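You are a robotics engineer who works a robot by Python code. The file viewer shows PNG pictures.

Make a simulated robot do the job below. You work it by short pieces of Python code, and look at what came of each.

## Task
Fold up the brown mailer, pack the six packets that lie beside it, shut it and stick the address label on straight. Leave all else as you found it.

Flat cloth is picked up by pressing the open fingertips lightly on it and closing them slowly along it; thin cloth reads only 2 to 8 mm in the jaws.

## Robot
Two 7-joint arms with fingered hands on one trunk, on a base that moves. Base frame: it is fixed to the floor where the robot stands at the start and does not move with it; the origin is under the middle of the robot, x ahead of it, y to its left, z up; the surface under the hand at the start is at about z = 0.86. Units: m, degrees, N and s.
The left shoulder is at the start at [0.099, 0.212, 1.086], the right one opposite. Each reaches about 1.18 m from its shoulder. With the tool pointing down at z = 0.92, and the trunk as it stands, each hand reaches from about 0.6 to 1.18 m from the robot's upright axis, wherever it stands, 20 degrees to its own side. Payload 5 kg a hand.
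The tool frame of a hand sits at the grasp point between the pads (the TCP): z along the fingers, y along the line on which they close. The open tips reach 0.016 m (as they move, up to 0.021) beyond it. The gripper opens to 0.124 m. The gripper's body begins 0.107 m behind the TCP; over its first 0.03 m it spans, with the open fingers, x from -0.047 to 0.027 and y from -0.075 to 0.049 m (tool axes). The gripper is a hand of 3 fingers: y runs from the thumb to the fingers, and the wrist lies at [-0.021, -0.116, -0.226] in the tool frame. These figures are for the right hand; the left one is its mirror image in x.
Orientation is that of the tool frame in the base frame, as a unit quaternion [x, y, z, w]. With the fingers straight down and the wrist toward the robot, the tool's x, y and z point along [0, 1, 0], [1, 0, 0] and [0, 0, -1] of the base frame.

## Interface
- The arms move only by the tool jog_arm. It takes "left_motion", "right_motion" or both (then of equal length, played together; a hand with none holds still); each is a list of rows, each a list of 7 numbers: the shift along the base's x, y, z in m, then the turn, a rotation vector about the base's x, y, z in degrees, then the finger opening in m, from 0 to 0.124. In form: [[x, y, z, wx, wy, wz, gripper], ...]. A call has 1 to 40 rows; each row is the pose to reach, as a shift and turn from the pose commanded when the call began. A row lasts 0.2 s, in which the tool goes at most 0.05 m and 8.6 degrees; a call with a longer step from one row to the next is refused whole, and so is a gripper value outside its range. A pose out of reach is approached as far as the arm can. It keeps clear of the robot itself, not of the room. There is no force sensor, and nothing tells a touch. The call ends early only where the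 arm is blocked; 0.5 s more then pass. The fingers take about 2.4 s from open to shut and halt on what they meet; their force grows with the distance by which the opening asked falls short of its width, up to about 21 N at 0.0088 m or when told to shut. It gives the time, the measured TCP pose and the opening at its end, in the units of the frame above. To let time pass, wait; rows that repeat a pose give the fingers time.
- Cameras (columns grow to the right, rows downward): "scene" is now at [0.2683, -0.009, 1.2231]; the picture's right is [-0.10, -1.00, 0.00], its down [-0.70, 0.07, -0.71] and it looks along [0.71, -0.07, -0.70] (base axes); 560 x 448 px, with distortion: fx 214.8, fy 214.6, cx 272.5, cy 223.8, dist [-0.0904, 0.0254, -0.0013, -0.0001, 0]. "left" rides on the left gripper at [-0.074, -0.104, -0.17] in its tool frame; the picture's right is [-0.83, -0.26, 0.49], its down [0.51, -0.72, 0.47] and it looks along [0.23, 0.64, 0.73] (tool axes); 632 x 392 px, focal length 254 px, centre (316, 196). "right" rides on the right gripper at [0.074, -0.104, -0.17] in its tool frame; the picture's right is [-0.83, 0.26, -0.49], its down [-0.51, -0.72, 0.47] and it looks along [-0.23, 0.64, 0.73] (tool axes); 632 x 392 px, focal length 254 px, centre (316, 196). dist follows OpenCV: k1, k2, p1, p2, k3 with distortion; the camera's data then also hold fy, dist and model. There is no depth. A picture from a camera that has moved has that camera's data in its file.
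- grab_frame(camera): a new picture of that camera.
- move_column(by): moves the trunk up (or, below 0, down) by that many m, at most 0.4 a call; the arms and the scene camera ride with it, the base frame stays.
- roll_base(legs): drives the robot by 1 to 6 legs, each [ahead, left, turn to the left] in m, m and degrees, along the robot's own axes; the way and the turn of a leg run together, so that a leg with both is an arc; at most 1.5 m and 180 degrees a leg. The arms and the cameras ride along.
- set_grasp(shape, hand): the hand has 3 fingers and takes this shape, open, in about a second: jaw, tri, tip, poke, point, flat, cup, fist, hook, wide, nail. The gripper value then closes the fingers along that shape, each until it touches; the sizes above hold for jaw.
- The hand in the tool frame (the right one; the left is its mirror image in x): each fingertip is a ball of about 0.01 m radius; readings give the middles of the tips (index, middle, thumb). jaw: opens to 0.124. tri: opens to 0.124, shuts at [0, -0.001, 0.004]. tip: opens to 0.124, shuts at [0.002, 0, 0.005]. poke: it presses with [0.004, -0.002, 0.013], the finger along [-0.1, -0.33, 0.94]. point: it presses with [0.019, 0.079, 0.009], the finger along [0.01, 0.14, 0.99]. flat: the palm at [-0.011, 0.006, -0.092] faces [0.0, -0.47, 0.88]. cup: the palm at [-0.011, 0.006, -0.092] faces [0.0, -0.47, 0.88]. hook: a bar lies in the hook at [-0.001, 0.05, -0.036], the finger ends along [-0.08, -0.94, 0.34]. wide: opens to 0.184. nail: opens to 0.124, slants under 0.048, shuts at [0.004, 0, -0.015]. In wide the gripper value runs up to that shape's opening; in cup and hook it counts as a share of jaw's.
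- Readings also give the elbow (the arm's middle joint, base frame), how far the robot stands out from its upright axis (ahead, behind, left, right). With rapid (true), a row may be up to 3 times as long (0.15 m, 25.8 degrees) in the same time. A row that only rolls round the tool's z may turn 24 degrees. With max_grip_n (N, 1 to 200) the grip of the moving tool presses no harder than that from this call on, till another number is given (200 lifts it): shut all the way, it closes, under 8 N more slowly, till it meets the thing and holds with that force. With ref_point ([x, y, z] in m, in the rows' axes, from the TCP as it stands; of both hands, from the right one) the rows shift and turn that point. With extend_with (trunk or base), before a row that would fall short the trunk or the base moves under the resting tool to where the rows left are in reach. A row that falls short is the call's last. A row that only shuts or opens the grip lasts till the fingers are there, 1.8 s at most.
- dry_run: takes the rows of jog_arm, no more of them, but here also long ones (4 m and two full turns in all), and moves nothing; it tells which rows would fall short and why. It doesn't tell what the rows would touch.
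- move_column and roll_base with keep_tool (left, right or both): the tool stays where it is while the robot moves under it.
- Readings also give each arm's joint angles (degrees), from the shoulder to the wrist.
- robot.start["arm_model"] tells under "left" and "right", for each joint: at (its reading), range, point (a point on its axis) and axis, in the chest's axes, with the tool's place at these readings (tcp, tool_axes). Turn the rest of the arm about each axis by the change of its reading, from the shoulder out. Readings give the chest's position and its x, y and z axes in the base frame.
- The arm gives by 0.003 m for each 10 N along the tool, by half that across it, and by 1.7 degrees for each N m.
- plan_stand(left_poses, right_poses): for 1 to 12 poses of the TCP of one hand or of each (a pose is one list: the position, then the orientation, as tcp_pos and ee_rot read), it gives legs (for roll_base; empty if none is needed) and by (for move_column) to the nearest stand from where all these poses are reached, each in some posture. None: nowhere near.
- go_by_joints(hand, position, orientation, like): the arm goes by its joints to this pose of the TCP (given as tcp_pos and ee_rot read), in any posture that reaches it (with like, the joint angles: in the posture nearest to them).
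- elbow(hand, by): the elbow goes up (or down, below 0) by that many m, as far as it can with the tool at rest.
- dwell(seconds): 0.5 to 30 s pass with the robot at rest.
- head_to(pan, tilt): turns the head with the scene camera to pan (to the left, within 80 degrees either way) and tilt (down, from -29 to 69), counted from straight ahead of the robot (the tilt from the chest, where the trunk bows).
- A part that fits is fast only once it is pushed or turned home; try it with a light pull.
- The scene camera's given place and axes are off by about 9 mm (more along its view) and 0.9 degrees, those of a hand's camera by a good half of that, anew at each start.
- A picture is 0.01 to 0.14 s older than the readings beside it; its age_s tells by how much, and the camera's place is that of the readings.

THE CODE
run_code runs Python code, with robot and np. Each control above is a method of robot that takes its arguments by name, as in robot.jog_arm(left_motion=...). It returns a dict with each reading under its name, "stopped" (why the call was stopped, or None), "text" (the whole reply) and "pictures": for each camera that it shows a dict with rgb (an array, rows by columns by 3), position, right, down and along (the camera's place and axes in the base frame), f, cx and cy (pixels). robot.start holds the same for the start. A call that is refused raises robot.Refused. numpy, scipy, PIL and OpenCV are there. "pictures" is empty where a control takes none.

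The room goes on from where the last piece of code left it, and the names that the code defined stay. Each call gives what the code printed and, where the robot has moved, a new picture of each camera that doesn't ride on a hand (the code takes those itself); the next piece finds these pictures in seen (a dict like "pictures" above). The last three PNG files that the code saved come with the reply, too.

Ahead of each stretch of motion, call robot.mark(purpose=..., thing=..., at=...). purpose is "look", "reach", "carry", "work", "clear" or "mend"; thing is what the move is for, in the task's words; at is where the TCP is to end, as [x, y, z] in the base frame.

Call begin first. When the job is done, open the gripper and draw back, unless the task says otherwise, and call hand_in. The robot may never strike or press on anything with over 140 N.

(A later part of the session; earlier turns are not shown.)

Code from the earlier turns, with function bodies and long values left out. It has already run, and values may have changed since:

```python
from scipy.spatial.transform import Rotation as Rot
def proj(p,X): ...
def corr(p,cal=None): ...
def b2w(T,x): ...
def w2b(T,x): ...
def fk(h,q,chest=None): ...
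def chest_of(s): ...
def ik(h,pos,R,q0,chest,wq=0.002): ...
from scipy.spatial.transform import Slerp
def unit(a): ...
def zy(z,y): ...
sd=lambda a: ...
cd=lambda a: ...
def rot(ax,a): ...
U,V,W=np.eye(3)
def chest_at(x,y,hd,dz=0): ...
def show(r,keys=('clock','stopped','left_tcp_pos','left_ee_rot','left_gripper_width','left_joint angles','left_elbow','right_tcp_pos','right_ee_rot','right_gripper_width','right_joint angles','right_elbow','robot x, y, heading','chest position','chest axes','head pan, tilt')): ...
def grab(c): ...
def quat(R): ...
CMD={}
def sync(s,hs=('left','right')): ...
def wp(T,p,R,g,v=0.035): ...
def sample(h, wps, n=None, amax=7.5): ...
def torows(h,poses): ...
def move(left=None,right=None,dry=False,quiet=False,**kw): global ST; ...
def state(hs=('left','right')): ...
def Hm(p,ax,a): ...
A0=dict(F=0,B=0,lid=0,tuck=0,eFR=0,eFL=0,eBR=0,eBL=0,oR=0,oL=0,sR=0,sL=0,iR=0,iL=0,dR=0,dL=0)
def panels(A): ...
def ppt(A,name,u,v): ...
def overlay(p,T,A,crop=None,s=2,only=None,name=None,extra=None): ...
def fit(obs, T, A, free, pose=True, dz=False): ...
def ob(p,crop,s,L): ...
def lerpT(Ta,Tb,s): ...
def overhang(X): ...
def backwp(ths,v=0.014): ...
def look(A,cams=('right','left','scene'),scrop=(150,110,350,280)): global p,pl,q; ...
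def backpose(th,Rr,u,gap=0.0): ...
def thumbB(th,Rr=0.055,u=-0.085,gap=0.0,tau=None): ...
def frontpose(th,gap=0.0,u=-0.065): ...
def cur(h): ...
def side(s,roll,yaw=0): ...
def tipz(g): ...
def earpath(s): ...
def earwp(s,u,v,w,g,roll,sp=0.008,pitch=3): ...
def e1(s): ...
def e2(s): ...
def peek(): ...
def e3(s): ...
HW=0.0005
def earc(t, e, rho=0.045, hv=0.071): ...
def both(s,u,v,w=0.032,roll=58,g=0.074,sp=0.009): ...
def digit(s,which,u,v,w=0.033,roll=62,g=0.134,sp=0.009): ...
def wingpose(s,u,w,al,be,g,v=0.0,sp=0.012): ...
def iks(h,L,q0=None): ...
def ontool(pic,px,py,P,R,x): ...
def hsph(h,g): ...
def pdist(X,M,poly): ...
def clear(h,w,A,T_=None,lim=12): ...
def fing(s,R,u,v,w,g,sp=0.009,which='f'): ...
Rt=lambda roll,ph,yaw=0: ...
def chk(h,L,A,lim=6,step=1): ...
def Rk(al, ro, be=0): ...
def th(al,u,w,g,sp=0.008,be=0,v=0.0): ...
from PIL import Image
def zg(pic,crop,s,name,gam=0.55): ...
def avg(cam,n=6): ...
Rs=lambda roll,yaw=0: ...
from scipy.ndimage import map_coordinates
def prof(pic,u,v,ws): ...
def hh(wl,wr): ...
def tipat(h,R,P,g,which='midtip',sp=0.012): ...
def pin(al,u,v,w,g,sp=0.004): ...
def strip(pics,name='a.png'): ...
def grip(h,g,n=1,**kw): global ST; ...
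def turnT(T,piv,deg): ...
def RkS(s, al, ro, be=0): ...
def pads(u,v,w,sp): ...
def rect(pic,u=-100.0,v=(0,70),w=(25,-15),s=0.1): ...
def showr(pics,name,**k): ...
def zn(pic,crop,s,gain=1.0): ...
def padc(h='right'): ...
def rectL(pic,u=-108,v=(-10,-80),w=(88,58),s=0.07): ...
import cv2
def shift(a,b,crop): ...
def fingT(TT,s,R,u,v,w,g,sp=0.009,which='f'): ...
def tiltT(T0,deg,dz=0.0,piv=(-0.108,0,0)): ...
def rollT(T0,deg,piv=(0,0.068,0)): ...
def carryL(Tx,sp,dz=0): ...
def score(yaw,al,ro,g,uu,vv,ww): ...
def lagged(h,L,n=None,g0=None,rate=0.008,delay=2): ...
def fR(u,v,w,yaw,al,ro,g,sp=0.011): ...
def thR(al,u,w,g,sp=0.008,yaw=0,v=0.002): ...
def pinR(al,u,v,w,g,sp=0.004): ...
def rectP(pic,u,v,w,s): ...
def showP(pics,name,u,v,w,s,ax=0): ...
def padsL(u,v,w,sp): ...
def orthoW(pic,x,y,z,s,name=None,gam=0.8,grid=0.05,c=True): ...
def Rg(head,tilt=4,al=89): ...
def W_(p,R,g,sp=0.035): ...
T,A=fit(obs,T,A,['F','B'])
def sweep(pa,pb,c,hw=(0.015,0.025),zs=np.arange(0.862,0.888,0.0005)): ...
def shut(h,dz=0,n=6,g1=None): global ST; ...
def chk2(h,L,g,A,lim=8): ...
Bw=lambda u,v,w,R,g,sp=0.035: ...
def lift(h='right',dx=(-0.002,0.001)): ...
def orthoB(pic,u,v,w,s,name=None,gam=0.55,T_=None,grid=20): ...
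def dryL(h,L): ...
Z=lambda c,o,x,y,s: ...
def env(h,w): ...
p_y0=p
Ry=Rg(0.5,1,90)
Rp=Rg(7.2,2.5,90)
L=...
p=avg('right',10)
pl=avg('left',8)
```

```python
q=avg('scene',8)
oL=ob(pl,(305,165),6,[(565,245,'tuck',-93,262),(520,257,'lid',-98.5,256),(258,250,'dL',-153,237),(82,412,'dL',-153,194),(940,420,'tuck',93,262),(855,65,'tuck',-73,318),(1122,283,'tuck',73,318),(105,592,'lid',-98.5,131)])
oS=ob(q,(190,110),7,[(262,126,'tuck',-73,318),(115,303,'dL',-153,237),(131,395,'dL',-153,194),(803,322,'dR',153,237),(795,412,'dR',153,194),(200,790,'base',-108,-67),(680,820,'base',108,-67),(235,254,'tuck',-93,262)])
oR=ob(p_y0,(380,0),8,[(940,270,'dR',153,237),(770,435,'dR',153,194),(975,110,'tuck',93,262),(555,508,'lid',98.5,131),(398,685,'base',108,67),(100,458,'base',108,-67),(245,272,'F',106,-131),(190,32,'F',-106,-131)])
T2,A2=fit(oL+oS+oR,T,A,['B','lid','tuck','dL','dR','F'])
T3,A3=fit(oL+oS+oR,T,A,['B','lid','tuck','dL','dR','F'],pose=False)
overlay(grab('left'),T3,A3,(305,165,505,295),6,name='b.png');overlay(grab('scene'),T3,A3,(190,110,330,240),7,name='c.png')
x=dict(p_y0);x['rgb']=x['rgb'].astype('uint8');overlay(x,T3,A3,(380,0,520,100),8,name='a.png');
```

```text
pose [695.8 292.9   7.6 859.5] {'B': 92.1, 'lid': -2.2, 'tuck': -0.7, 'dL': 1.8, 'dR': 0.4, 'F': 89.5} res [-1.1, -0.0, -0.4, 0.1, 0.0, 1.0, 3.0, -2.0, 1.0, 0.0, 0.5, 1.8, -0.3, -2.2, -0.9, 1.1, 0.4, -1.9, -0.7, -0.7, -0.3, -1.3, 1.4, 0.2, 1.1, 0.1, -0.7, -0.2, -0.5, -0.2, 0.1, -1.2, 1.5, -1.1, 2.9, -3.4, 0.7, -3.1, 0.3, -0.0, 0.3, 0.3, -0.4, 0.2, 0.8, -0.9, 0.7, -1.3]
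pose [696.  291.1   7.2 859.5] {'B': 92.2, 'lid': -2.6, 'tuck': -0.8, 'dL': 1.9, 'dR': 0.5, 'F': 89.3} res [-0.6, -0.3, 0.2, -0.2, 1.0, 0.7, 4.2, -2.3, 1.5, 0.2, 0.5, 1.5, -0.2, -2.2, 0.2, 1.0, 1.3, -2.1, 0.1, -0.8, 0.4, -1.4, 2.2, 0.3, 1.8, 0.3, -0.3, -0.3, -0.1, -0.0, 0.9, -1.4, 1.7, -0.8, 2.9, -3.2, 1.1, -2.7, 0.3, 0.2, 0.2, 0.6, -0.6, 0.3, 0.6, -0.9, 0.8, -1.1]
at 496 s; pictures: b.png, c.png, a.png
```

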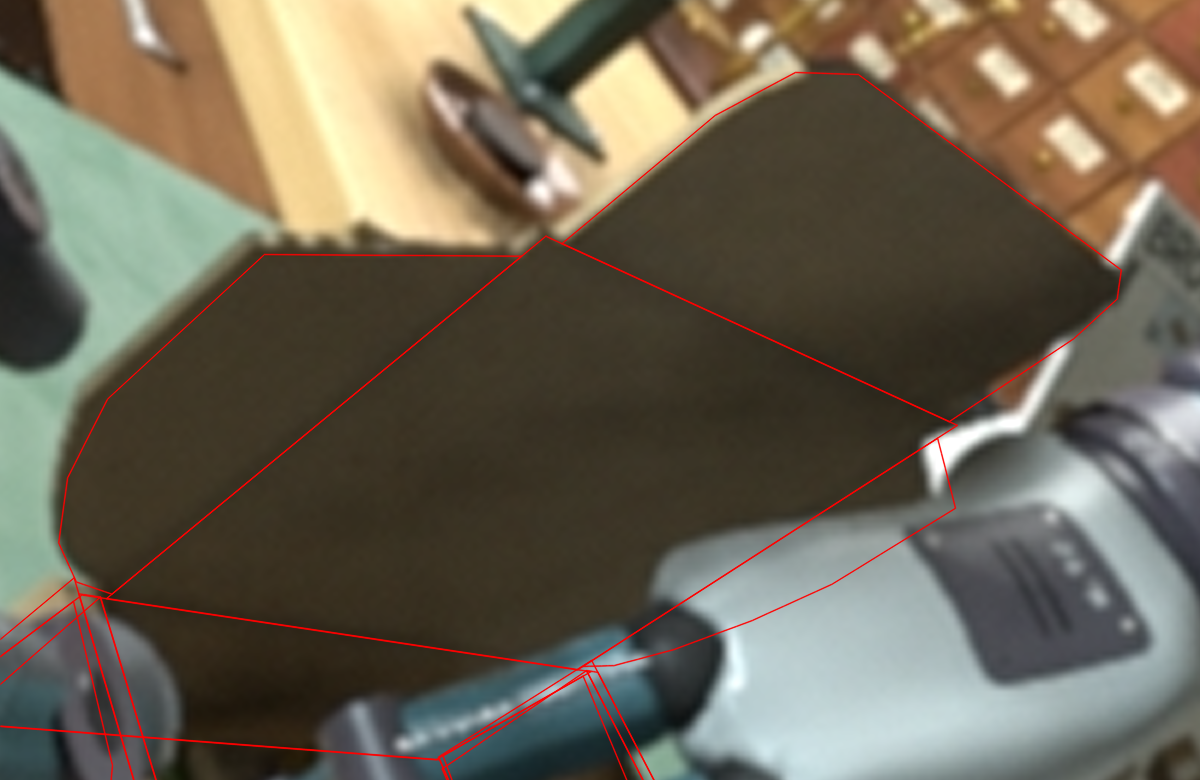

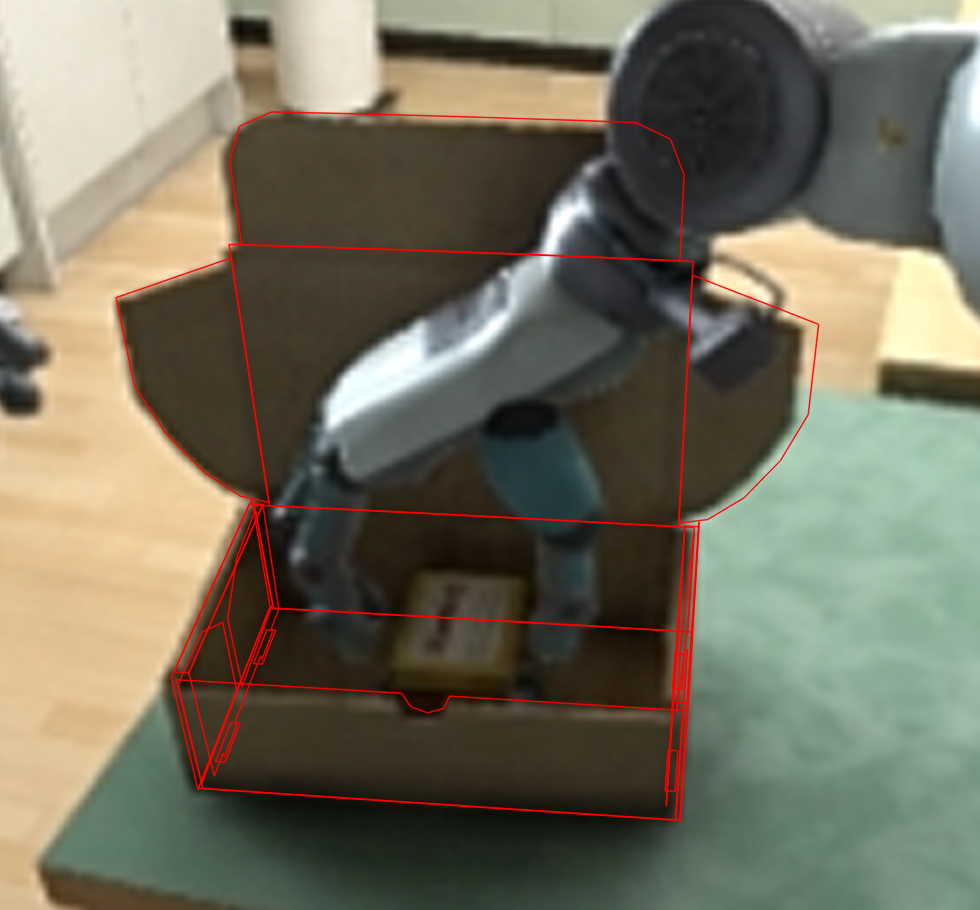

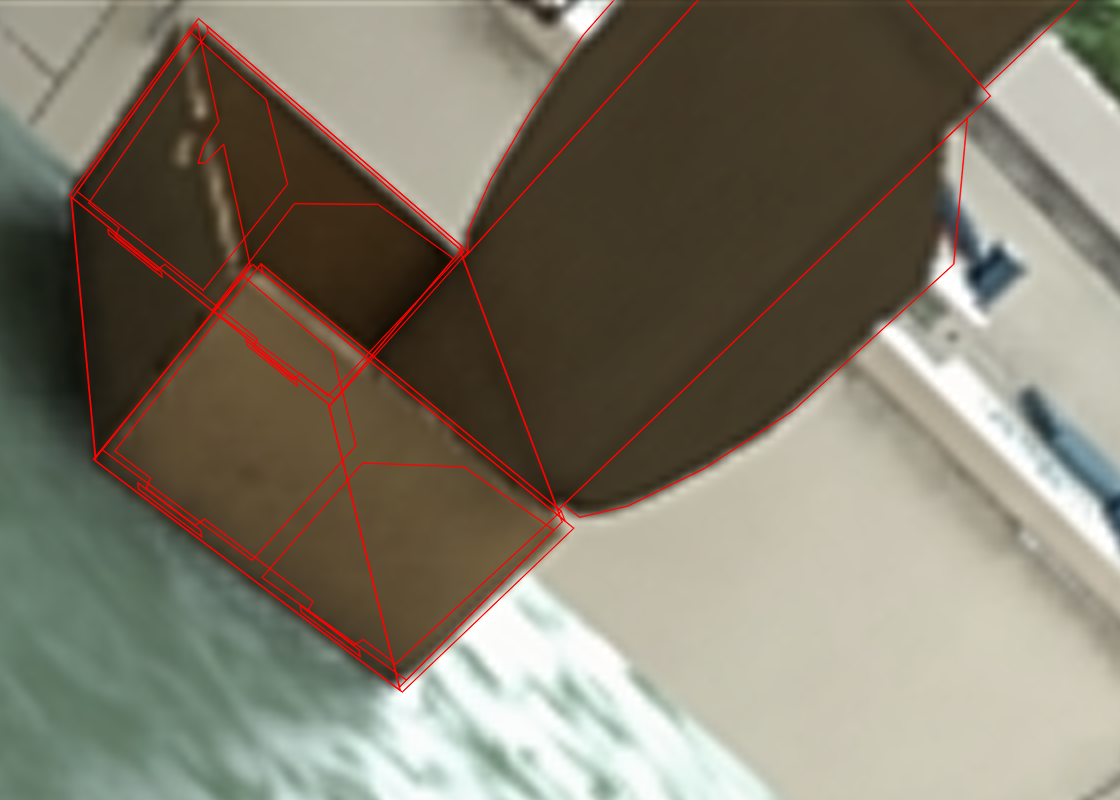

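```python
A={**A3,'F':85.0,'tuck':0,'dL':2,'dR':0}
def PP(A,panel,u,v,Rb,g,sp=0.02,back=0,side=0,T_=None):
    M=panels(A)[panel][0];R=M[:3,:3]@Rb;pp=M[:3,:3]@np.array([u/1000,v/1000,HW])+M[:3,3]-R@np.array([0,side/1000,0.0045+back/1000])
    return wp(T if T_ is None else T_,pp,R,g,sp)
def Rpin(s,al,flip=False): return zy(-s*cd(al)*U-sd(al)*V,W if flip else -W)
def rep(h,w,A,g=None,lim=10):
    w=(w[0],w[1],w[2] if g is None else g);return (w2b(T,w[0])*1000).round().tolist(),clear(h,w,A,lim=lim)
# tuck, left hand
Rt_=Rpin(-1,12)
for t in (0,30,60,92):
    a={**A,'tuck':t};print('tuck',t,rep('left',PP(a,'tuck',-70,293,Rt_,0.003),a))
LT=[PP({**A,'tuck':t},'tuck',-70,293,Rt_,0.003) for t in (0,30,60,92)]
iks('left',LT)
alR,alL=48,50
seq=[(0,0),(30,0),(60,0),(99,0),(99,25),(99,50)]
LRs=[];LLs=[]
for ph,th in seq:
    a={**A,'tuck':58,'dR':ph,'dL':ph,'lid':A['lid']+th}
    wr=PP(a,'dR',98.5+35,131+88,Rpin(1,alR,True),0.003);wl=PP(a,'dL',-98.5-33,131+92,Rpin(-1,alL),0.003)
    LRs.append(wr);LLs.append(wl)
    print(ph,th,'R',rep('right',wr,a),env('right',wr)['board']);print('     L',rep('left',wl,a),hh(wl,wr))
iks('right',LRs);iks('left',LLs)
dryL('right',[Bw(0,-10,110,Rp,0.05)]+LRs);dryL('left',LT+LLs)
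```

```text
tuck 0 ([-74.0, 66.0, 227.0], {'lid': ('midtip', 8), 'tuck': ('midtip', 0)})
tuck 30 ([-74.0, 50.0, 223.0], {'lid': ('midtip', 8), 'tuck': ('idxtip', 0)})
tuck 60 ([-74.0, 38.0, 212.0], {'lid': ('midtip', 8), 'tuck': ('midtip', 0)})
tuck 92 ([-74.0, 34.0, 195.0], {'lid': ('midtip', 8), 'tuck': ('midtip', 0)})
[ 78.  28. -23.  88.  93. -57.  41.] 0.0 0.0 elb [0.22 0.59 0.91] wrist(box) [-256.  -17.  245.]
[ 69.  19. -11.  89. 101. -53.   3.] 0.0 0.0 elb [0.21 0.52 0.84] wrist(box) [-256.  -30.  197.]
[ 67.   8.   1.  82. 114. -64. -37.] 0.0 0.0 elb [0.23 0.44 0.81] wrist(box) [-256.  -18.  149.]
[ 72.   1.   8.  67. 124. -85. -73.] 0.0 0.0 elb [0.28 0.4  0.84] wrist(box) [-256.   19.  111.]
0 0 R ([137.0, 65.0, 156.0], {'dR': ('midtip', 0)}) ('idx0', 999)
     L ([-134.0, 65.0, 160.0], {'dL': ('midtip', 0)}) ('idxtip', 'midtip', 227)
30 0 R ([131.0, 46.0, 156.0], {'dR': ('idxtip', 0)}) ('idx0', 999)
     L ([-130.0, 47.0, 160.0], {'dL': ('idxtip', 0)}) ('thtip', 'midtip', 216)
60 0 R ([118.0, 32.0, 156.0], {'dR': ('midtip', 0)}) ('idx0', 999)
     L ([-116.0, 34.0, 160.0], {'dL': ('midtip', 0)}) ('cam', 'mid0', 163)
99 0 R ([93.0, 28.0, 156.0], {'lid': ('midtip', 10), 'tuck': ('mid0', 6), 'dR': ('idxtip', 0)}) ('idx0', 999)
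     L ([-93.0, 30.0, 160.0], {'tuck': ('th0', 10), 'dL': ('idxtip', 0)}) ('wrist', 'palm', -1)
99 25 R ([93.0, -8.0, 132.0], {'lid': ('midtip', 10), 'tuck': ('mid0', 6), 'dR': ('midtip', 0)}) ('idx0', 999)
     L ([-93.0, -7.0, 137.0], {'tuck': ('th0', 10), 'dL': ('midtip', 0)}) ('wrist', 'palm', -1)
99 50 R ([93.0, -29.0, 95.0], {'lid': ('midtip', 10), 'tuck': ('mid0', 6), 'dR': ('midtip', 0)}) ('idx0', 999)
     L ([-93.0, -31.0, 99.0], {'tuck': ('th0', 10), 'eFL': ('mid2', 7), 'oL': ('mid2', 4), 'sL': ('mid2', 4), 'iL': ('mid2', 6), 'dL': ('midtip', 0)}) ('wrist', 'palm', -1)
[122.  35. -89.  60. -37. 102.  27.] 0.0 0.0 elb [ 0.56 -0.23  1.18] wrist(box) [242. 149. 304.]
[122.  49. -89.  84. -39.  69.  52.] 0.0 0.0 elb [ 0.52 -0.33  1.19] wrist(box) [264.  66. 305.]
[130.  55. -99. 104. -59.  38.  90.] 0.0 0.0 elb [ 0.49 -0.38  1.22] wrist(box) [242. -17. 306.]
[  94.   43.  -53.  116. -131.   69.  158.] 0.0 0.0 elb [ 0.51 -0.31  1.03] wrist(box) [158. -88. 306.]
[  58.   24.  -25.  129. -164.   68.  131.] 0.6 0.3 elb [ 0.37 -0.22  0.8 ] wrist(box) [ 159. -176.  219.]
[  31.  -10.   -4.  128. -154.   40.   65.] 0.0 0.0 elb [ 0.1  -0.02  0.71] wrist(box) [ 158. -219.  103.]
[ 87.  34. -33.  88.  73. -71.  36.] 0.0 0.0 elb [0.22 0.63 0.97] wrist(box) [-267.  -16.  286.]
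[ 79.  33. -30. 107.  41. -78.  73.] 0.0 0.0 elb [0.2  0.62 0.93] wrist(box) [-203.  -90.  287.]
[  80.   25.  -35.  113.   13. -100.  100.] 0.0 0.0 elb [0.24 0.57 0.91] wrist(box) [-111. -121.  287.]
[  70.  -15.  -17.  103.  -53. -110.   90.] 0.0 0.0 elb [0.3  0.25 0.84] wrist(box) [ 10. -88. 286.]
[ 55.  -8. -24. 116. -52. -93. 112.] 0.0 0.0 elb [0.2  0.28 0.76] wrist(box) [  10. -167.  201.]
[ 44.   1. -30. 116. -63. -74. 145.] 0.0 0.0 elb [0.1  0.32 0.72] wrist(box) [  10. -203.   91.]
right hand would fall short: row 6, 7 (row 6: joint 5, 7 at its end (1 is at the shoulder); short by 0.005 m and 3.0 degrees; another posture of the arm reaches the last pose; with extend_with the robot looks for a place from which the rows are in reach)
right fingertips at the last pose, as now bent (base frame): [[0.683, 0.237, 0.952], [0.683, 0.234, 0.975], [0.684, 0.151, 0.95]]
every row is in reach
left fingertips at the last pose, as now bent (base frame): [[0.651, 0.409, 0.963], [0.652, 0.406, 0.94], [0.664, 0.35, 0.963]]
at 496 s; pictures: scene
```

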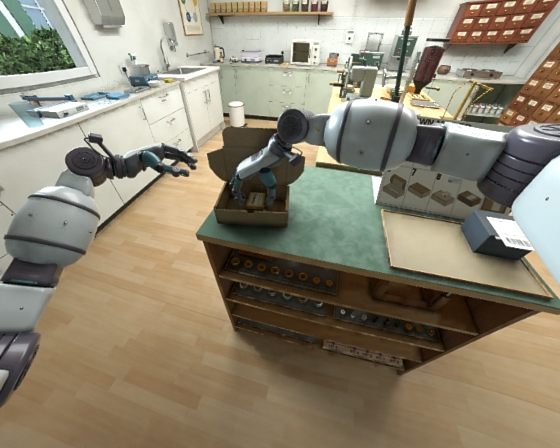

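```python
def flapW(s,ph,th,yaw,al,d,ss,g=0.003,sp=0.02,flip=None,back=0,side=0,pit=None,A_=None,T_=None):
    A_=A if A_ is None else A_;n='dR' if s>0 else 'dL';flip=(s>0) if flip is None else flip
    a={**A_,n:ph,'lid':A_['lid']+th};M=panels(a)[n][0];c=M[:3,:3]@np.array([s*(98.5+d)/1000,(131+ss)/1000,HW])+M[:3,3]
    R=panels({**A_,n:yaw,'lid':A_['lid']+(th if pit is None else pit)})[n][0][:3,:3]@Rpin(s,al,flip)
    return wp(T if T_ is None else T_,c-R@np.array([0,side/1000,0.0045+back/1000]),R,g,sp)
for yr,yl,alR,alL in ((80,78,48,52),(75,75,48,52),(70,75,50,55),(85,80,50,55)):
    print('---',yr,yl,alR,alL);LRs=[];LLs=[]
    for ph,th,f in [(0,0,0),(30,0,None),(60,0,None),(97,0,1),(97,17,1),(97,34,1),(97,50,1)]:
        a={**A,'tuck':58,'dR':ph,'dL':ph,'lid':A['lid']+th}
        wr=flapW(1,ph,th,yr if f else ph,alR,35,88);wl=flapW(-1,ph,th,yl if f else ph,alL,33,92);LRs.append(wr);LLs.append(wl)
        if ph==97 and th in (0,50): print(th,'R',rep('right',wr,a)[1],'L',rep('left',wl,a)[1],hh(wl,wr))
    iks('right',LRs[2:]);iks('left',LLs[2:])
    r=robot.dry_run(right_motion=torows('right',[Bw(0,-10,110,Rp,0.05)[:3]]*4+[w[:3] for w in LRs]),left_motion=torows('left',[w[:3] for w in LT+LLs]));print(r['text'][:400])
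```

```text
--- 80 78 48 52
0 R {'dR': ('idxtip', -3)} L {'dL': ('idxtip', -3)} ('wrist', 'palm', 83)
50 R {'F': ('idx1', 4), 'dR': ('idxtip', -3), 'table': ('cam', 9)} L {'oL': ('midtip', 9), 'sL': ('midtip', 9), 'iL': ('midtip', 9), 'dL': ('idxtip', -3)} ('wrist', 'palm', 83)
[114.  55. -79. 104. -70.  47.  96.] 0.0 0.0 elb [ 0.49 -0.38  1.15] wrist(box) [242. -17. 306.]
[ 113.   53.  -78.  112. -104.   45.  138.] 0.0 0.0 elb [ 0.5  -0.37  1.14] wrist(box) [195. -61. 306.]
[ 103.   56.  -74.  123. -133.   41.  148.] 0.0 0.0 elb [ 0.48 -0.39  1.1 ] wrist(box) [ 195. -126.  259.]
[  63.   44.  -37.  129. -152.   48.  125.] 0.0 0.0 elb [ 0.39 -0.35  0.89] wrist(box) [ 195. -175.  194.]
[  40.   21.  -16.  129. -151.   42.   83.] 0.0 0.0 elb [ 0.24 -0.24  0.74] wrist(box) [ 195. -201.  124.]
[  83.   27.  -39.  113.   16. -101.  102.] 0.0 0.0 elb [0.24 0.59 0.93] wrist(box) [-109. -117.  291.]
[ 119.   34.  -87.  110.   39. -103.  149.] 0.0 0.0 elb [0.28 0.64 1.17] wrist(box) [ -41. -112.  291.]
[ 110.   38.  -86.  120.   17. -103.  158.] 0.0 0.0 elb [0.26 0.66 1.1 ] wrist(box) [ -41. -171.  230.]
[  90.   38.  -76.  123.  -14. -101.  157.] 0.0 0.0 elb [0.21 0.65 0.98] wrist(box) [ -41. -209.  154.]
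[ 67.  34. -62. 120. -44. -87. 158.] 0.0 0.0 elb [0.13 0.6  0.85] wrist(box) [ -41. -223.   75.]
every row is in reach
left fingertips at the last pose, as now bent (base frame): [[0.658, 0.409, 0.971], [0.657, 0.412, 0.948], [0.656, 0.351, 0.954]]
right fingertips at the last pose, as now bent (base frame): [[0.674, 0.233, 0.942], [0.673, 0.236, 0.964], [0.693, 0.151, 0.961]]
--- 75 75 48 52
0 R {'dR': ('idxtip', -3)} L {'dL': ('idxtip', -4)} ('cam', 'palm', 94)
50 R {'F': ('idx1', 2), 'dR': ('idxtip', -3)} L {'oL': ('midtip', 9), 'sL': ('midtip', 9), 'dL': ('idxtip', -4)} ('cam', 'palm', 94)
[114.  55. -79. 104. -70.  47.  96.] 0.0 0.0 elb [ 0.49 -0.38  1.15] wrist(box) [242. -17. 306.]
[115.  54. -80. 110. -95.  43. 129.] 0.0 0.0 elb [ 0.5  -0.37  1.15] wrist(box) [202. -52. 306.]
[ 106.   57.  -76.  122. -125.   38.  140.] 0.0 0.0 elb [ 0.48 -0.4   1.11] wrist(box) [ 202. -117.  261.]
[  78.   54.  -54.  128. -150.   40.  133.] 0.0 0.0 elb [ 0.43 -0.4   0.98] wrist(box) [ 202. -167.  200.]
[  45.   32.  -23.  129. -151.   39.   91.] 0.0 0.0 elb [ 0.29 -0.31  0.78] wrist(box) [ 202. -195.  130.]
[  83.   27.  -39.  113.   16. -101.  102.] 0.0 0.0 elb [0.24 0.59 0.93] wrist(box) [-109. -117.  291.]
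[ 114.   35.  -81.  111.   35. -102.  143.] 0.0 0.0 elb [0.28 0.65 1.13] wrist(box) [ -49. -115.  291.]
[ 110.   39.  -86.  121.   16. -100.  156.] 0.0 0.0 elb [0.25 0.67 1.11] wrist(box) [ -49. -173.  229.]
[ 92.  40. -79. 124. -13. -98. 157.] 0.0 0.0 elb [0.2  0.66 0.99] wrist(box) [ -49. -211.  152.]
[ 68.  36. -63. 120. -43. -86. 158.] 0.0 0.0 elb [0.13 0.61 0.87] wrist(box) [ -49. -225.   73.]
every row is in reach
left fingertips at the last pose, as now bent (base frame): [[0.659, 0.408, 0.972], [0.658, 0.413, 0.949], [0.655, 0.351, 0.953]]
right fingertips at the last pose, as now bent (base frame): [[0.672, 0.231, 0.939], [0.671, 0.236, 0.962], [0.695, 0.152, 0.964]]
--- 70 75 50 55
0 R {'dR': ('idxtip', -4)} L {'dL': ('idxtip', -4)} ('cam', 'palm', 97)
50 R {'F': ('idx1', 2), 'dR': ('idxtip', -4)} L {'oL': ('midtip', 9), 'sL': ('midtip', 9), 'dL': ('idxtip', -4)} ('cam', 'palm', 97)
[115.  55. -79. 103. -69.  49.  97.] 0.0 0.0 elb [ 0.5  -0.38  1.15] wrist(box) [239. -12. 309.]
[117.  53. -82. 107. -85.  44. 118.] 0.0 0.0 elb [ 0.5  -0.37  1.16] wrist(box) [207. -37. 309.]
[ 110.   58.  -80.  119. -113.   36.  129.] 0.0 0.0 elb [ 0.48 -0.4   1.13] wrist(box) [ 207. -104.  269.]
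[  95.   59.  -72.  127. -145.   34.  138.] 0.0 0.0 elb [ 0.45 -0.41  1.07] wrist(box) [ 207. -157.  211.]
[  53.   43.  -32.  129. -151.   38.  101.] 0.0 0.0 elb [ 0.34 -0.36  0.85] wrist(box) [ 207. -188.  144.]
[  89.   31.  -46.  111.   22. -101.  106.] 0.0 0.0 elb [0.25 0.61 0.97] wrist(box) [-105. -111.  298.]
[ 118.   35.  -84.  109.   40. -102.  143.] 0.0 0.0 elb [0.28 0.64 1.16] wrist(box) [ -47. -108.  298.]
[ 115.   39.  -90.  120.   21. -100.  157.] 0.0 0.0 elb [0.25 0.66 1.13] wrist(box) [ -47. -169.  237.]
[  95.   40.  -81.  124.   -9. -100.  158.] 0.0 0.0 elb [0.21 0.66 1.01] wrist(box) [ -47. -209.  162.]
[ 73.  37. -68. 121. -39. -90. 158.] 0.0 0.0 elb [0.15 0.62 0.89] wrist(box) [ -47. -225.   83.]
every row is in reach
left fingertips at the last pose, as now bent (base frame): [[0.66, 0.408, 0.972], [0.657, 0.413, 0.949], [0.655, 0.351, 0.953]]
right fingertips at the last pose, as now bent (base frame): [[0.67, 0.229, 0.937], [0.669, 0.235, 0.959], [0.698, 0.153, 0.967]]
--- 85 80 50 55
0 R {'dR': ('idxtip', -2)} L {'dL': ('idxtip', -3)} ('wrist', 'palm', 73)
50 R {'F': ('idx1', 8), 'dR': ('idxtip', -2)} L {'oL': ('midtip', 8), 'sL': ('midtip', 8), 'iL': ('midtip', 9), 'dL': ('idxtip', -3)} ('wrist', 'palm', 73)
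[115.  55. -79. 103. -69.  49.  97.] 0.0 0.0 elb [ 0.5  -0.38  1.15] wrist(box) [239. -12. 309.]
[ 113.   52.  -76.  112. -108.   49.  147.] 0.0 0.0 elb [ 0.51 -0.36  1.14] wrist(box) [186. -64. 310.]
[ 103.   55.  -73.  124. -137.   46.  156.] 0.0 0.0 elb [ 0.48 -0.38  1.09] wrist(box) [ 186. -130.  261.]
[  57.   35.  -28.  130. -154.   55.  121.] 0.0 0.0 elb [ 0.37 -0.3   0.83] wrist(box) [ 186. -179.  196.]
[  37.    9.  -10.  129. -151.   47.   76.] 0.0 0.0 elb [ 0.19 -0.16  0.71] wrist(box) [ 186. -206.  124.]
[  89.   31.  -46.  111.   22. -101.  106.] 0.0 0.0 elb [0.25 0.61 0.97] wrist(box) [-105. -111.  298.]
[ 125.   33.  -92.  108.   45. -102.  152.] 0.0 0.0 elb [0.29 0.63 1.2 ] wrist(box) [ -35. -103.  298.]
[ 113.   37.  -88.  118.   22. -105.  159.] 0.0 0.0 elb [0.27 0.65 1.12] wrist(box) [ -35. -164.  239.]
[  90.   37.  -75.  123.  -11. -104.  155.] 0.0 0.0 elb [0.22 0.64 0.98] wrist(box) [ -35. -205.  164.]
[ 71.  34. -65. 120. -39. -92. 158.] 0.0 0.0 elb [0.15 0.6  0.87] wrist(box) [ -35. -222.   86.]
every row is in reach
left fingertips at the last pose, as now bent (base frame): [[0.658, 0.409, 0.97], [0.656, 0.412, 0.947], [0.657, 0.351, 0.955]]
right fingertips at the last pose, as now bent (base frame): [[0.676, 0.234, 0.944], [0.676, 0.236, 0.967], [0.691, 0.15, 0.958]]
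at 496 s; pictures: scene
```

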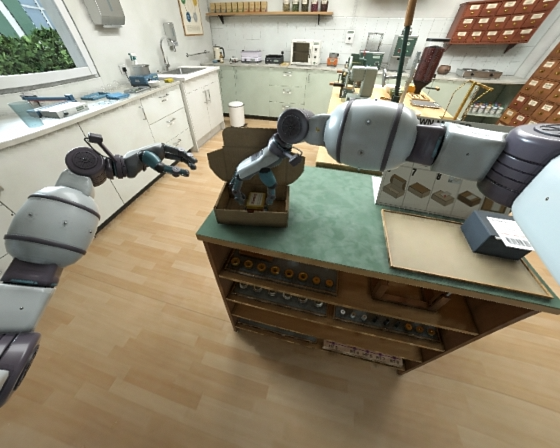

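```python
alR,alL=50,54
wR=flapW(1,0,0,0,alR,34,88,g=0.036,back=55)
def Rmix(Ra,Rb,t): return Slerp([0,1],Rot.from_matrix([Ra,Rb]))(t).as_matrix()
Rp=CMD['right'][1]
LR=[Bw(0,-7,72,Rp,0.066,0.015),Bw(6,-12,102,Rp,0.06,0.025),Bw(70,-20,140,Rmix(Rp,wR[1],0.22),0.045,0.035),Bw(170,5,185,Rmix(Rp,wR[1],0.62),0.036,0.035),Bw(185,48,205,Rmix(Rp,wR[1],0.93),0.036,0.03),(wR[0],wR[1],0.036,0.02)]
wL=PP(A,'tuck',-70,293,Rt_,0.036,back=50)
Rl=CMD['left'][1]
LL=[Bw(-200,40,205,Rmix(Rl,wL[1],0.5),0.038,0.03),Bw(-165,63,243,wL[1],0.036,0.025),(wL[0],wL[1],0.036,0.015)]
print('R');chk('right',LR,A,lim=14);print('L');chk('left',LL,A,lim=14)
print([env('right',w) for w in LR[-2:]])
move(left=LL,right=LR,dry=True)
```

```text
R
L
[{'tray': ('idxtip', 280), 'disp': ('cam', 361), 'label': ('cam', 412), 'board': ('idx0', 999)}, {'tray': ('idx1', 283), 'disp': ('cam', 383), 'label': ('cam', 440), 'board': ('idx0', 999)}]
16 rows: every row is in reach
left fingertips at the last pose, as now bent (base frame): [[0.775, 0.419, 1.104], [0.774, 0.424, 1.08], [0.715, 0.414, 1.097]]
right fingertips at the last pose, as now bent (base frame): [[0.741, 0.121, 1.049], [0.739, 0.138, 1.064], [0.826, 0.137, 1.055]]
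at 496 s; pictures: scene
```

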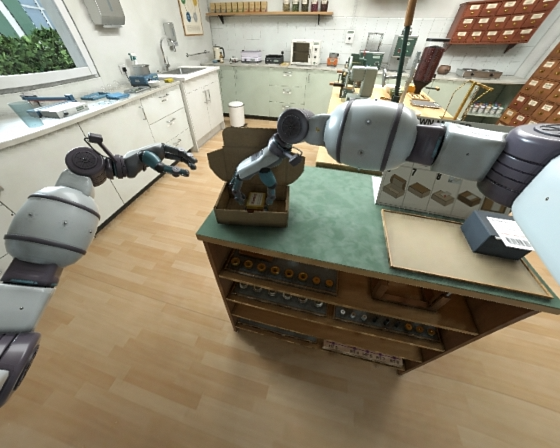

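```python
robot.mark(purpose='reach',thing='tuck flap and right dust flap of the mailer',at=wL[0].round(3).tolist())
r=move(left=LL,right=LR,max_grip_n=20)
look(A,scrop=(170,90,370,250))
```

```text
left t 499.3 tcp(box) [-121.9   64.7  237.3] err [ 1.4 -1.2 -0.5] [-0.3  0.2  0.1] w 0.0376 q [78.6, 30.0, -20.5, 85.3, 96.1, -59.8, 38.6] elb [0.2136, 0.6059, 0.9173]
   tips(box) [[-115.2, 93.4, 244.2], [-120.7, 92.8, 220.8], [-117.9, 34.4, 237.6]] tool [[-0.0085, 0.0286, 0.0051], [0.0155, 0.0283, 0.0046], [-0.0008, -0.0303, 0.0039]]
right t 499.3 tcp(box) [172.   64.  198.5] err [ 1.2 -1.6  0.5] [-0.3  0.2 -0.1] w 0.0379 q [116.2, 35.9, -70.1, 59.8, -47.6, 111.2, 35.9] elb [0.5603, -0.2315, 1.1585]
   tips(box) [[174.4, 36.3, 190.2], [157.9, 36.3, 205.7], [169.5, 93.8, 197.1]] tool [[0.0075, 0.0276, 0.005], [-0.0151, 0.0278, 0.0038], [-0.0012, -0.0298, 0.0024]]
at 499 s; pictures: scene, a.png, b.png, c.png
```

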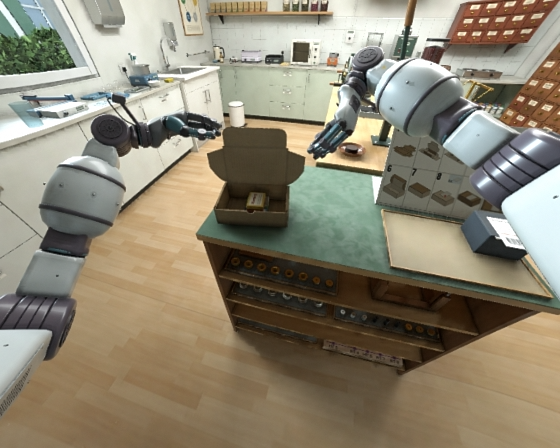

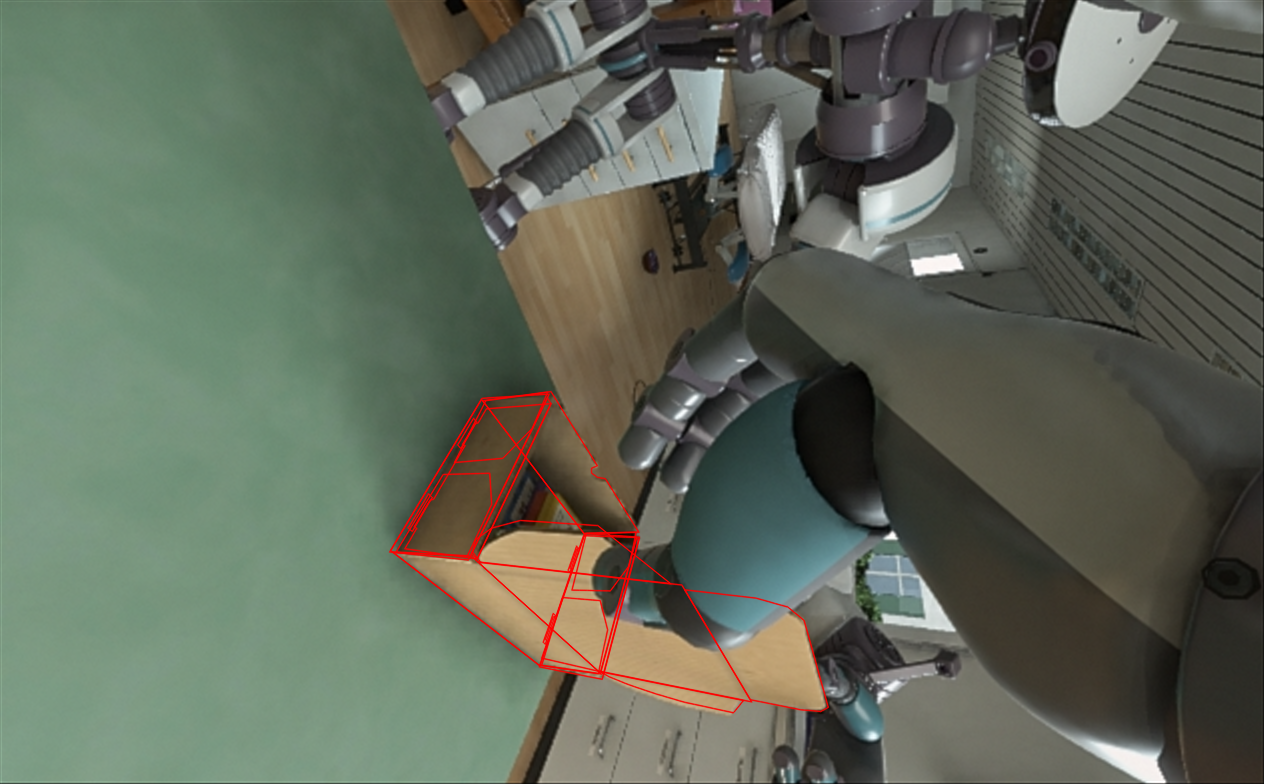

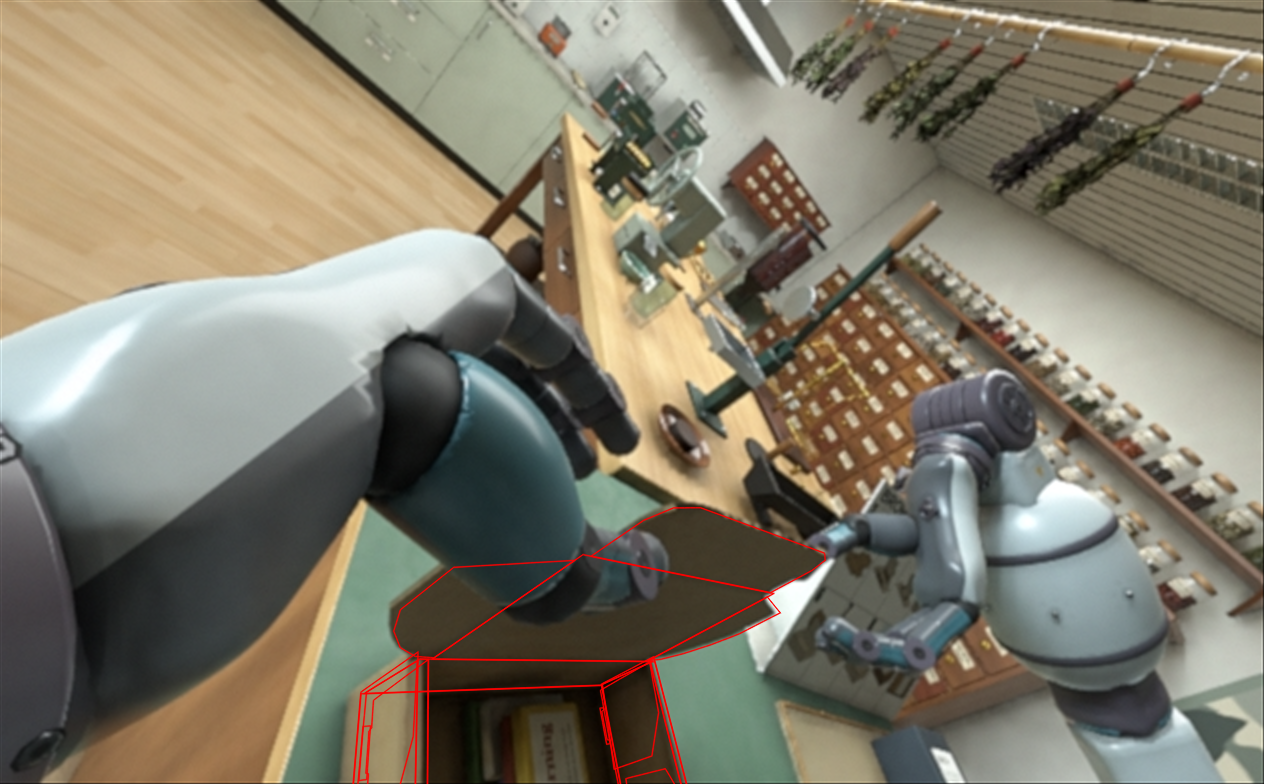

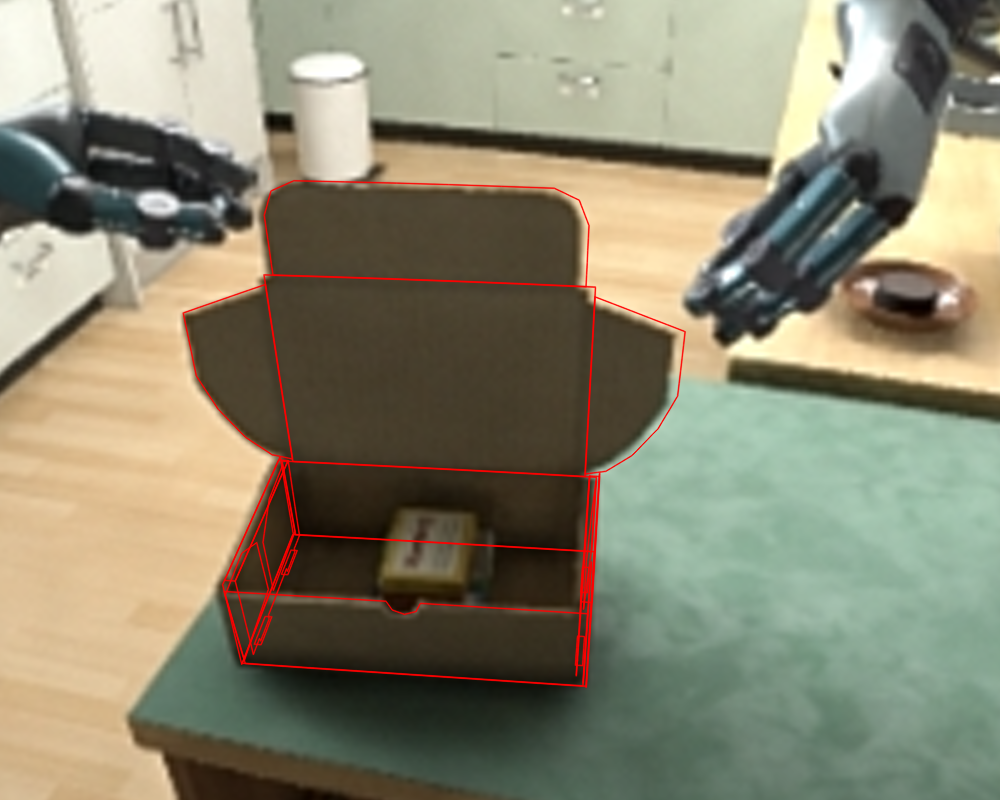

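```python
def rectPanel(pic,panel,u,v,s,A_=None,T_=None,gam=0.6,grid=20,off=0):
    A_=A if A_ is None else A_;T_=T if T_ is None else T_;M=panels(A_)[panel][0];ref=corr(pic)
    Uu,Vv=np.meshgrid(np.arange(u[0],u[1],s),np.arange(v[1],v[0],-s))
    X=np.stack([Uu/1000,Vv/1000,np.full_like(Uu,HW+off/1000)],-1).reshape(-1,3)@M[:3,:3].T+M[:3,3]
    P=np.array(proj(ref,b2w(T_,X)))
    im=np.stack([map_coordinates(pic['rgb'][...,k].astype(float),[P[:,1],P[:,0]],order=3) for k in range(3)],-1).reshape(*Uu.shape,3)
    im=np.ascontiguousarray(((im.clip(0,255)/255)**gam*255).astype('uint8'))
    if grid:
        for a in np.arange(np.ceil(u[0]/grid)*grid,u[1],grid):
            for b in np.arange(np.ceil(v[0]/grid)*grid,v[1],grid):
                cv2.drawMarker(im,(int(round((a-u[0])/s)),int(round((v[1]-b)/s))),(255,0,255) if a and b%100 else (0,255,255),cv2.MARKER_CROSS,7,1)
    return im
p=avg('right',8);pl=avg('left',8);q=avg('scene',8)
for x,n in ((p,'a'),(pl,'b'),(q,'c')): Image.fromarray(rectPanel(x,'lid',(-170.,170.),(110.,330.),0.3)).save(n+'.png')
```

```text
at 499 s; pictures: a.png, b.png, c.png
```

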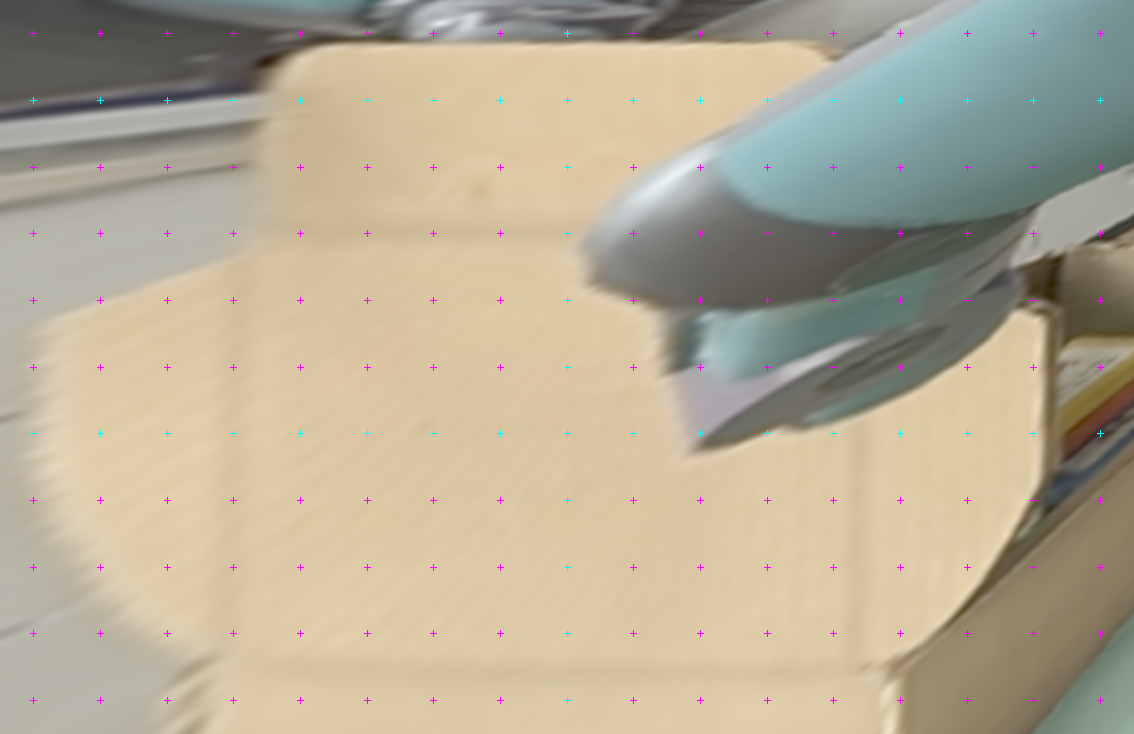

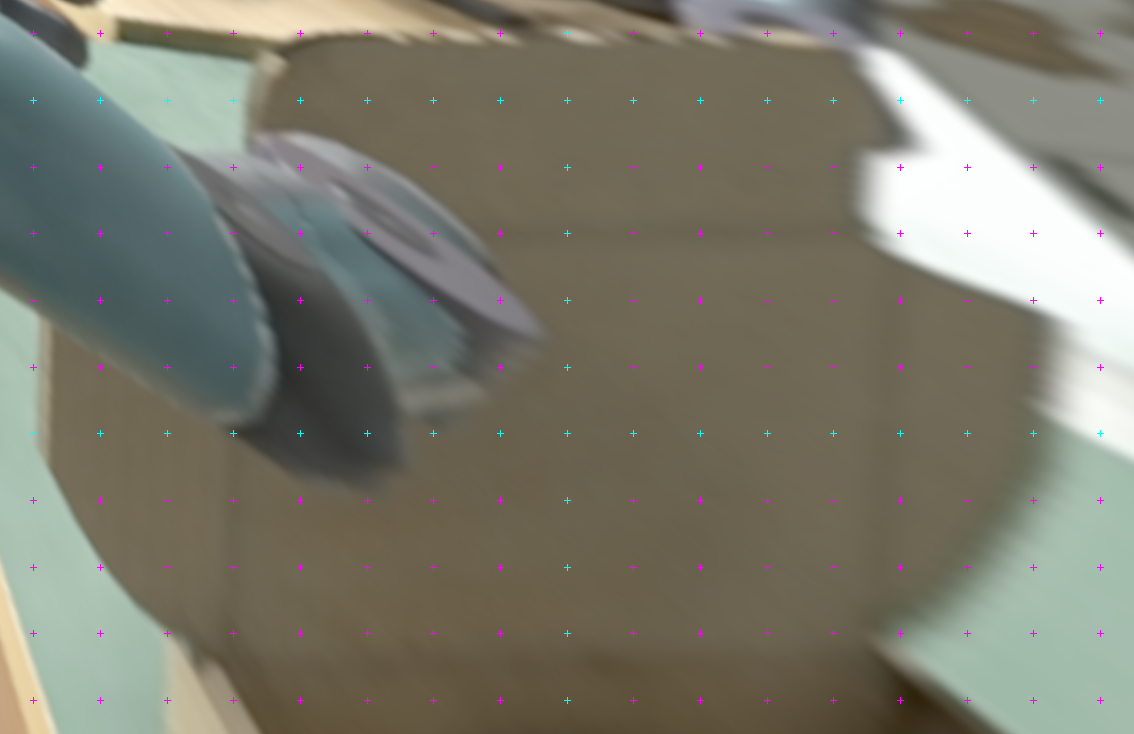

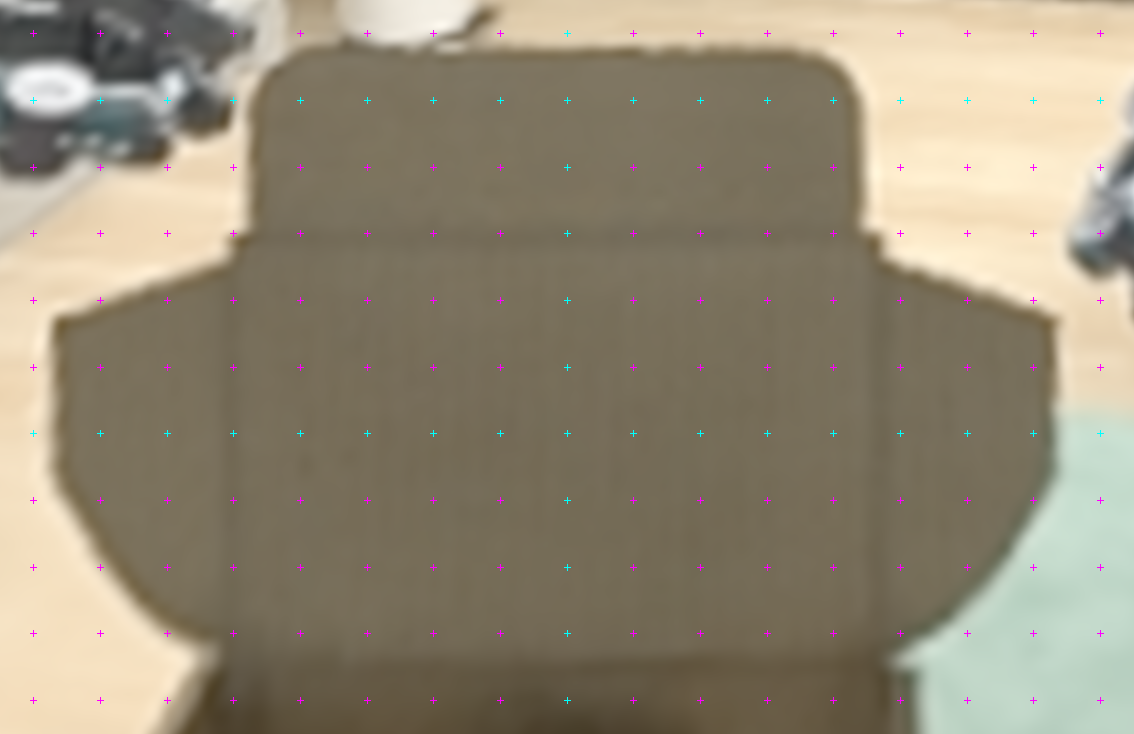

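```python
T=T2.copy();A={**A2,'F':85.0,'tuck':0,'dL':2,'dR':0}
Tt=T.copy();Tt[2,3]-=0.0015
w1=PP(A,'tuck',-70,293,Rt_,0.02,0.018,back=22,T_=Tt);w2=PP(A,'tuck',-70,293,Rt_,0.012,0.012,T_=Tt)
robot.mark(purpose='reach',thing='tuck flap of the mailer',at=w2[0].round(3).tolist())
r=move(left=[w1,w2])
r=shut('left',0,8)
look(A,scrop=(170,90,370,250))
```

```text
left t 500.8 tcp(box) [-74.   64.  226.1] err [ 0.4 -0.9  0.2] [ 0.   0.3 -0.2] w 0.0135 q [77.2, 27.9, -22.5, 88.3, 92.5, -56.6, 41.0] elb [0.2143, 0.5889, 0.9052]
   tips(box) [[-67.8, 78.3, 232.4], [-72.7, 79.1, 208.4], [-70.8, 47.3, 225.8]] tool [[-0.0075, 0.0143, 0.0047], [0.017, 0.0152, 0.005], [-0.0004, -0.0167, 0.0033]]
left t 502.5 tcp(box) [-73.8  65.1 226.2] err [0.6 0.1 0.3] [ 0.1  0.3 -0.2] w 0.0009 q [77.2, 27.9, -22.4, 88.3, 92.5, -56.6, 41.0] elb [0.2143, 0.5889, 0.9052]
   tips(box) [[-67.4, 72.6, 233.8], [-72.2, 73.5, 210.8], [-70.7, 54.0, 226.2]] tool [[-0.0088, 0.0076, 0.0046], [0.0147, 0.0085, 0.0048], [-0.0007, -0.011, 0.003]]
[0.7506, 0.3746, 1.0857] [[0.759, 0.3693, 1.0933], [0.7592, 0.3742, 1.0703], [0.7401, 0.3701, 1.0857]]
at 503 s; pictures: scene, a.png, b.png, c.png
```

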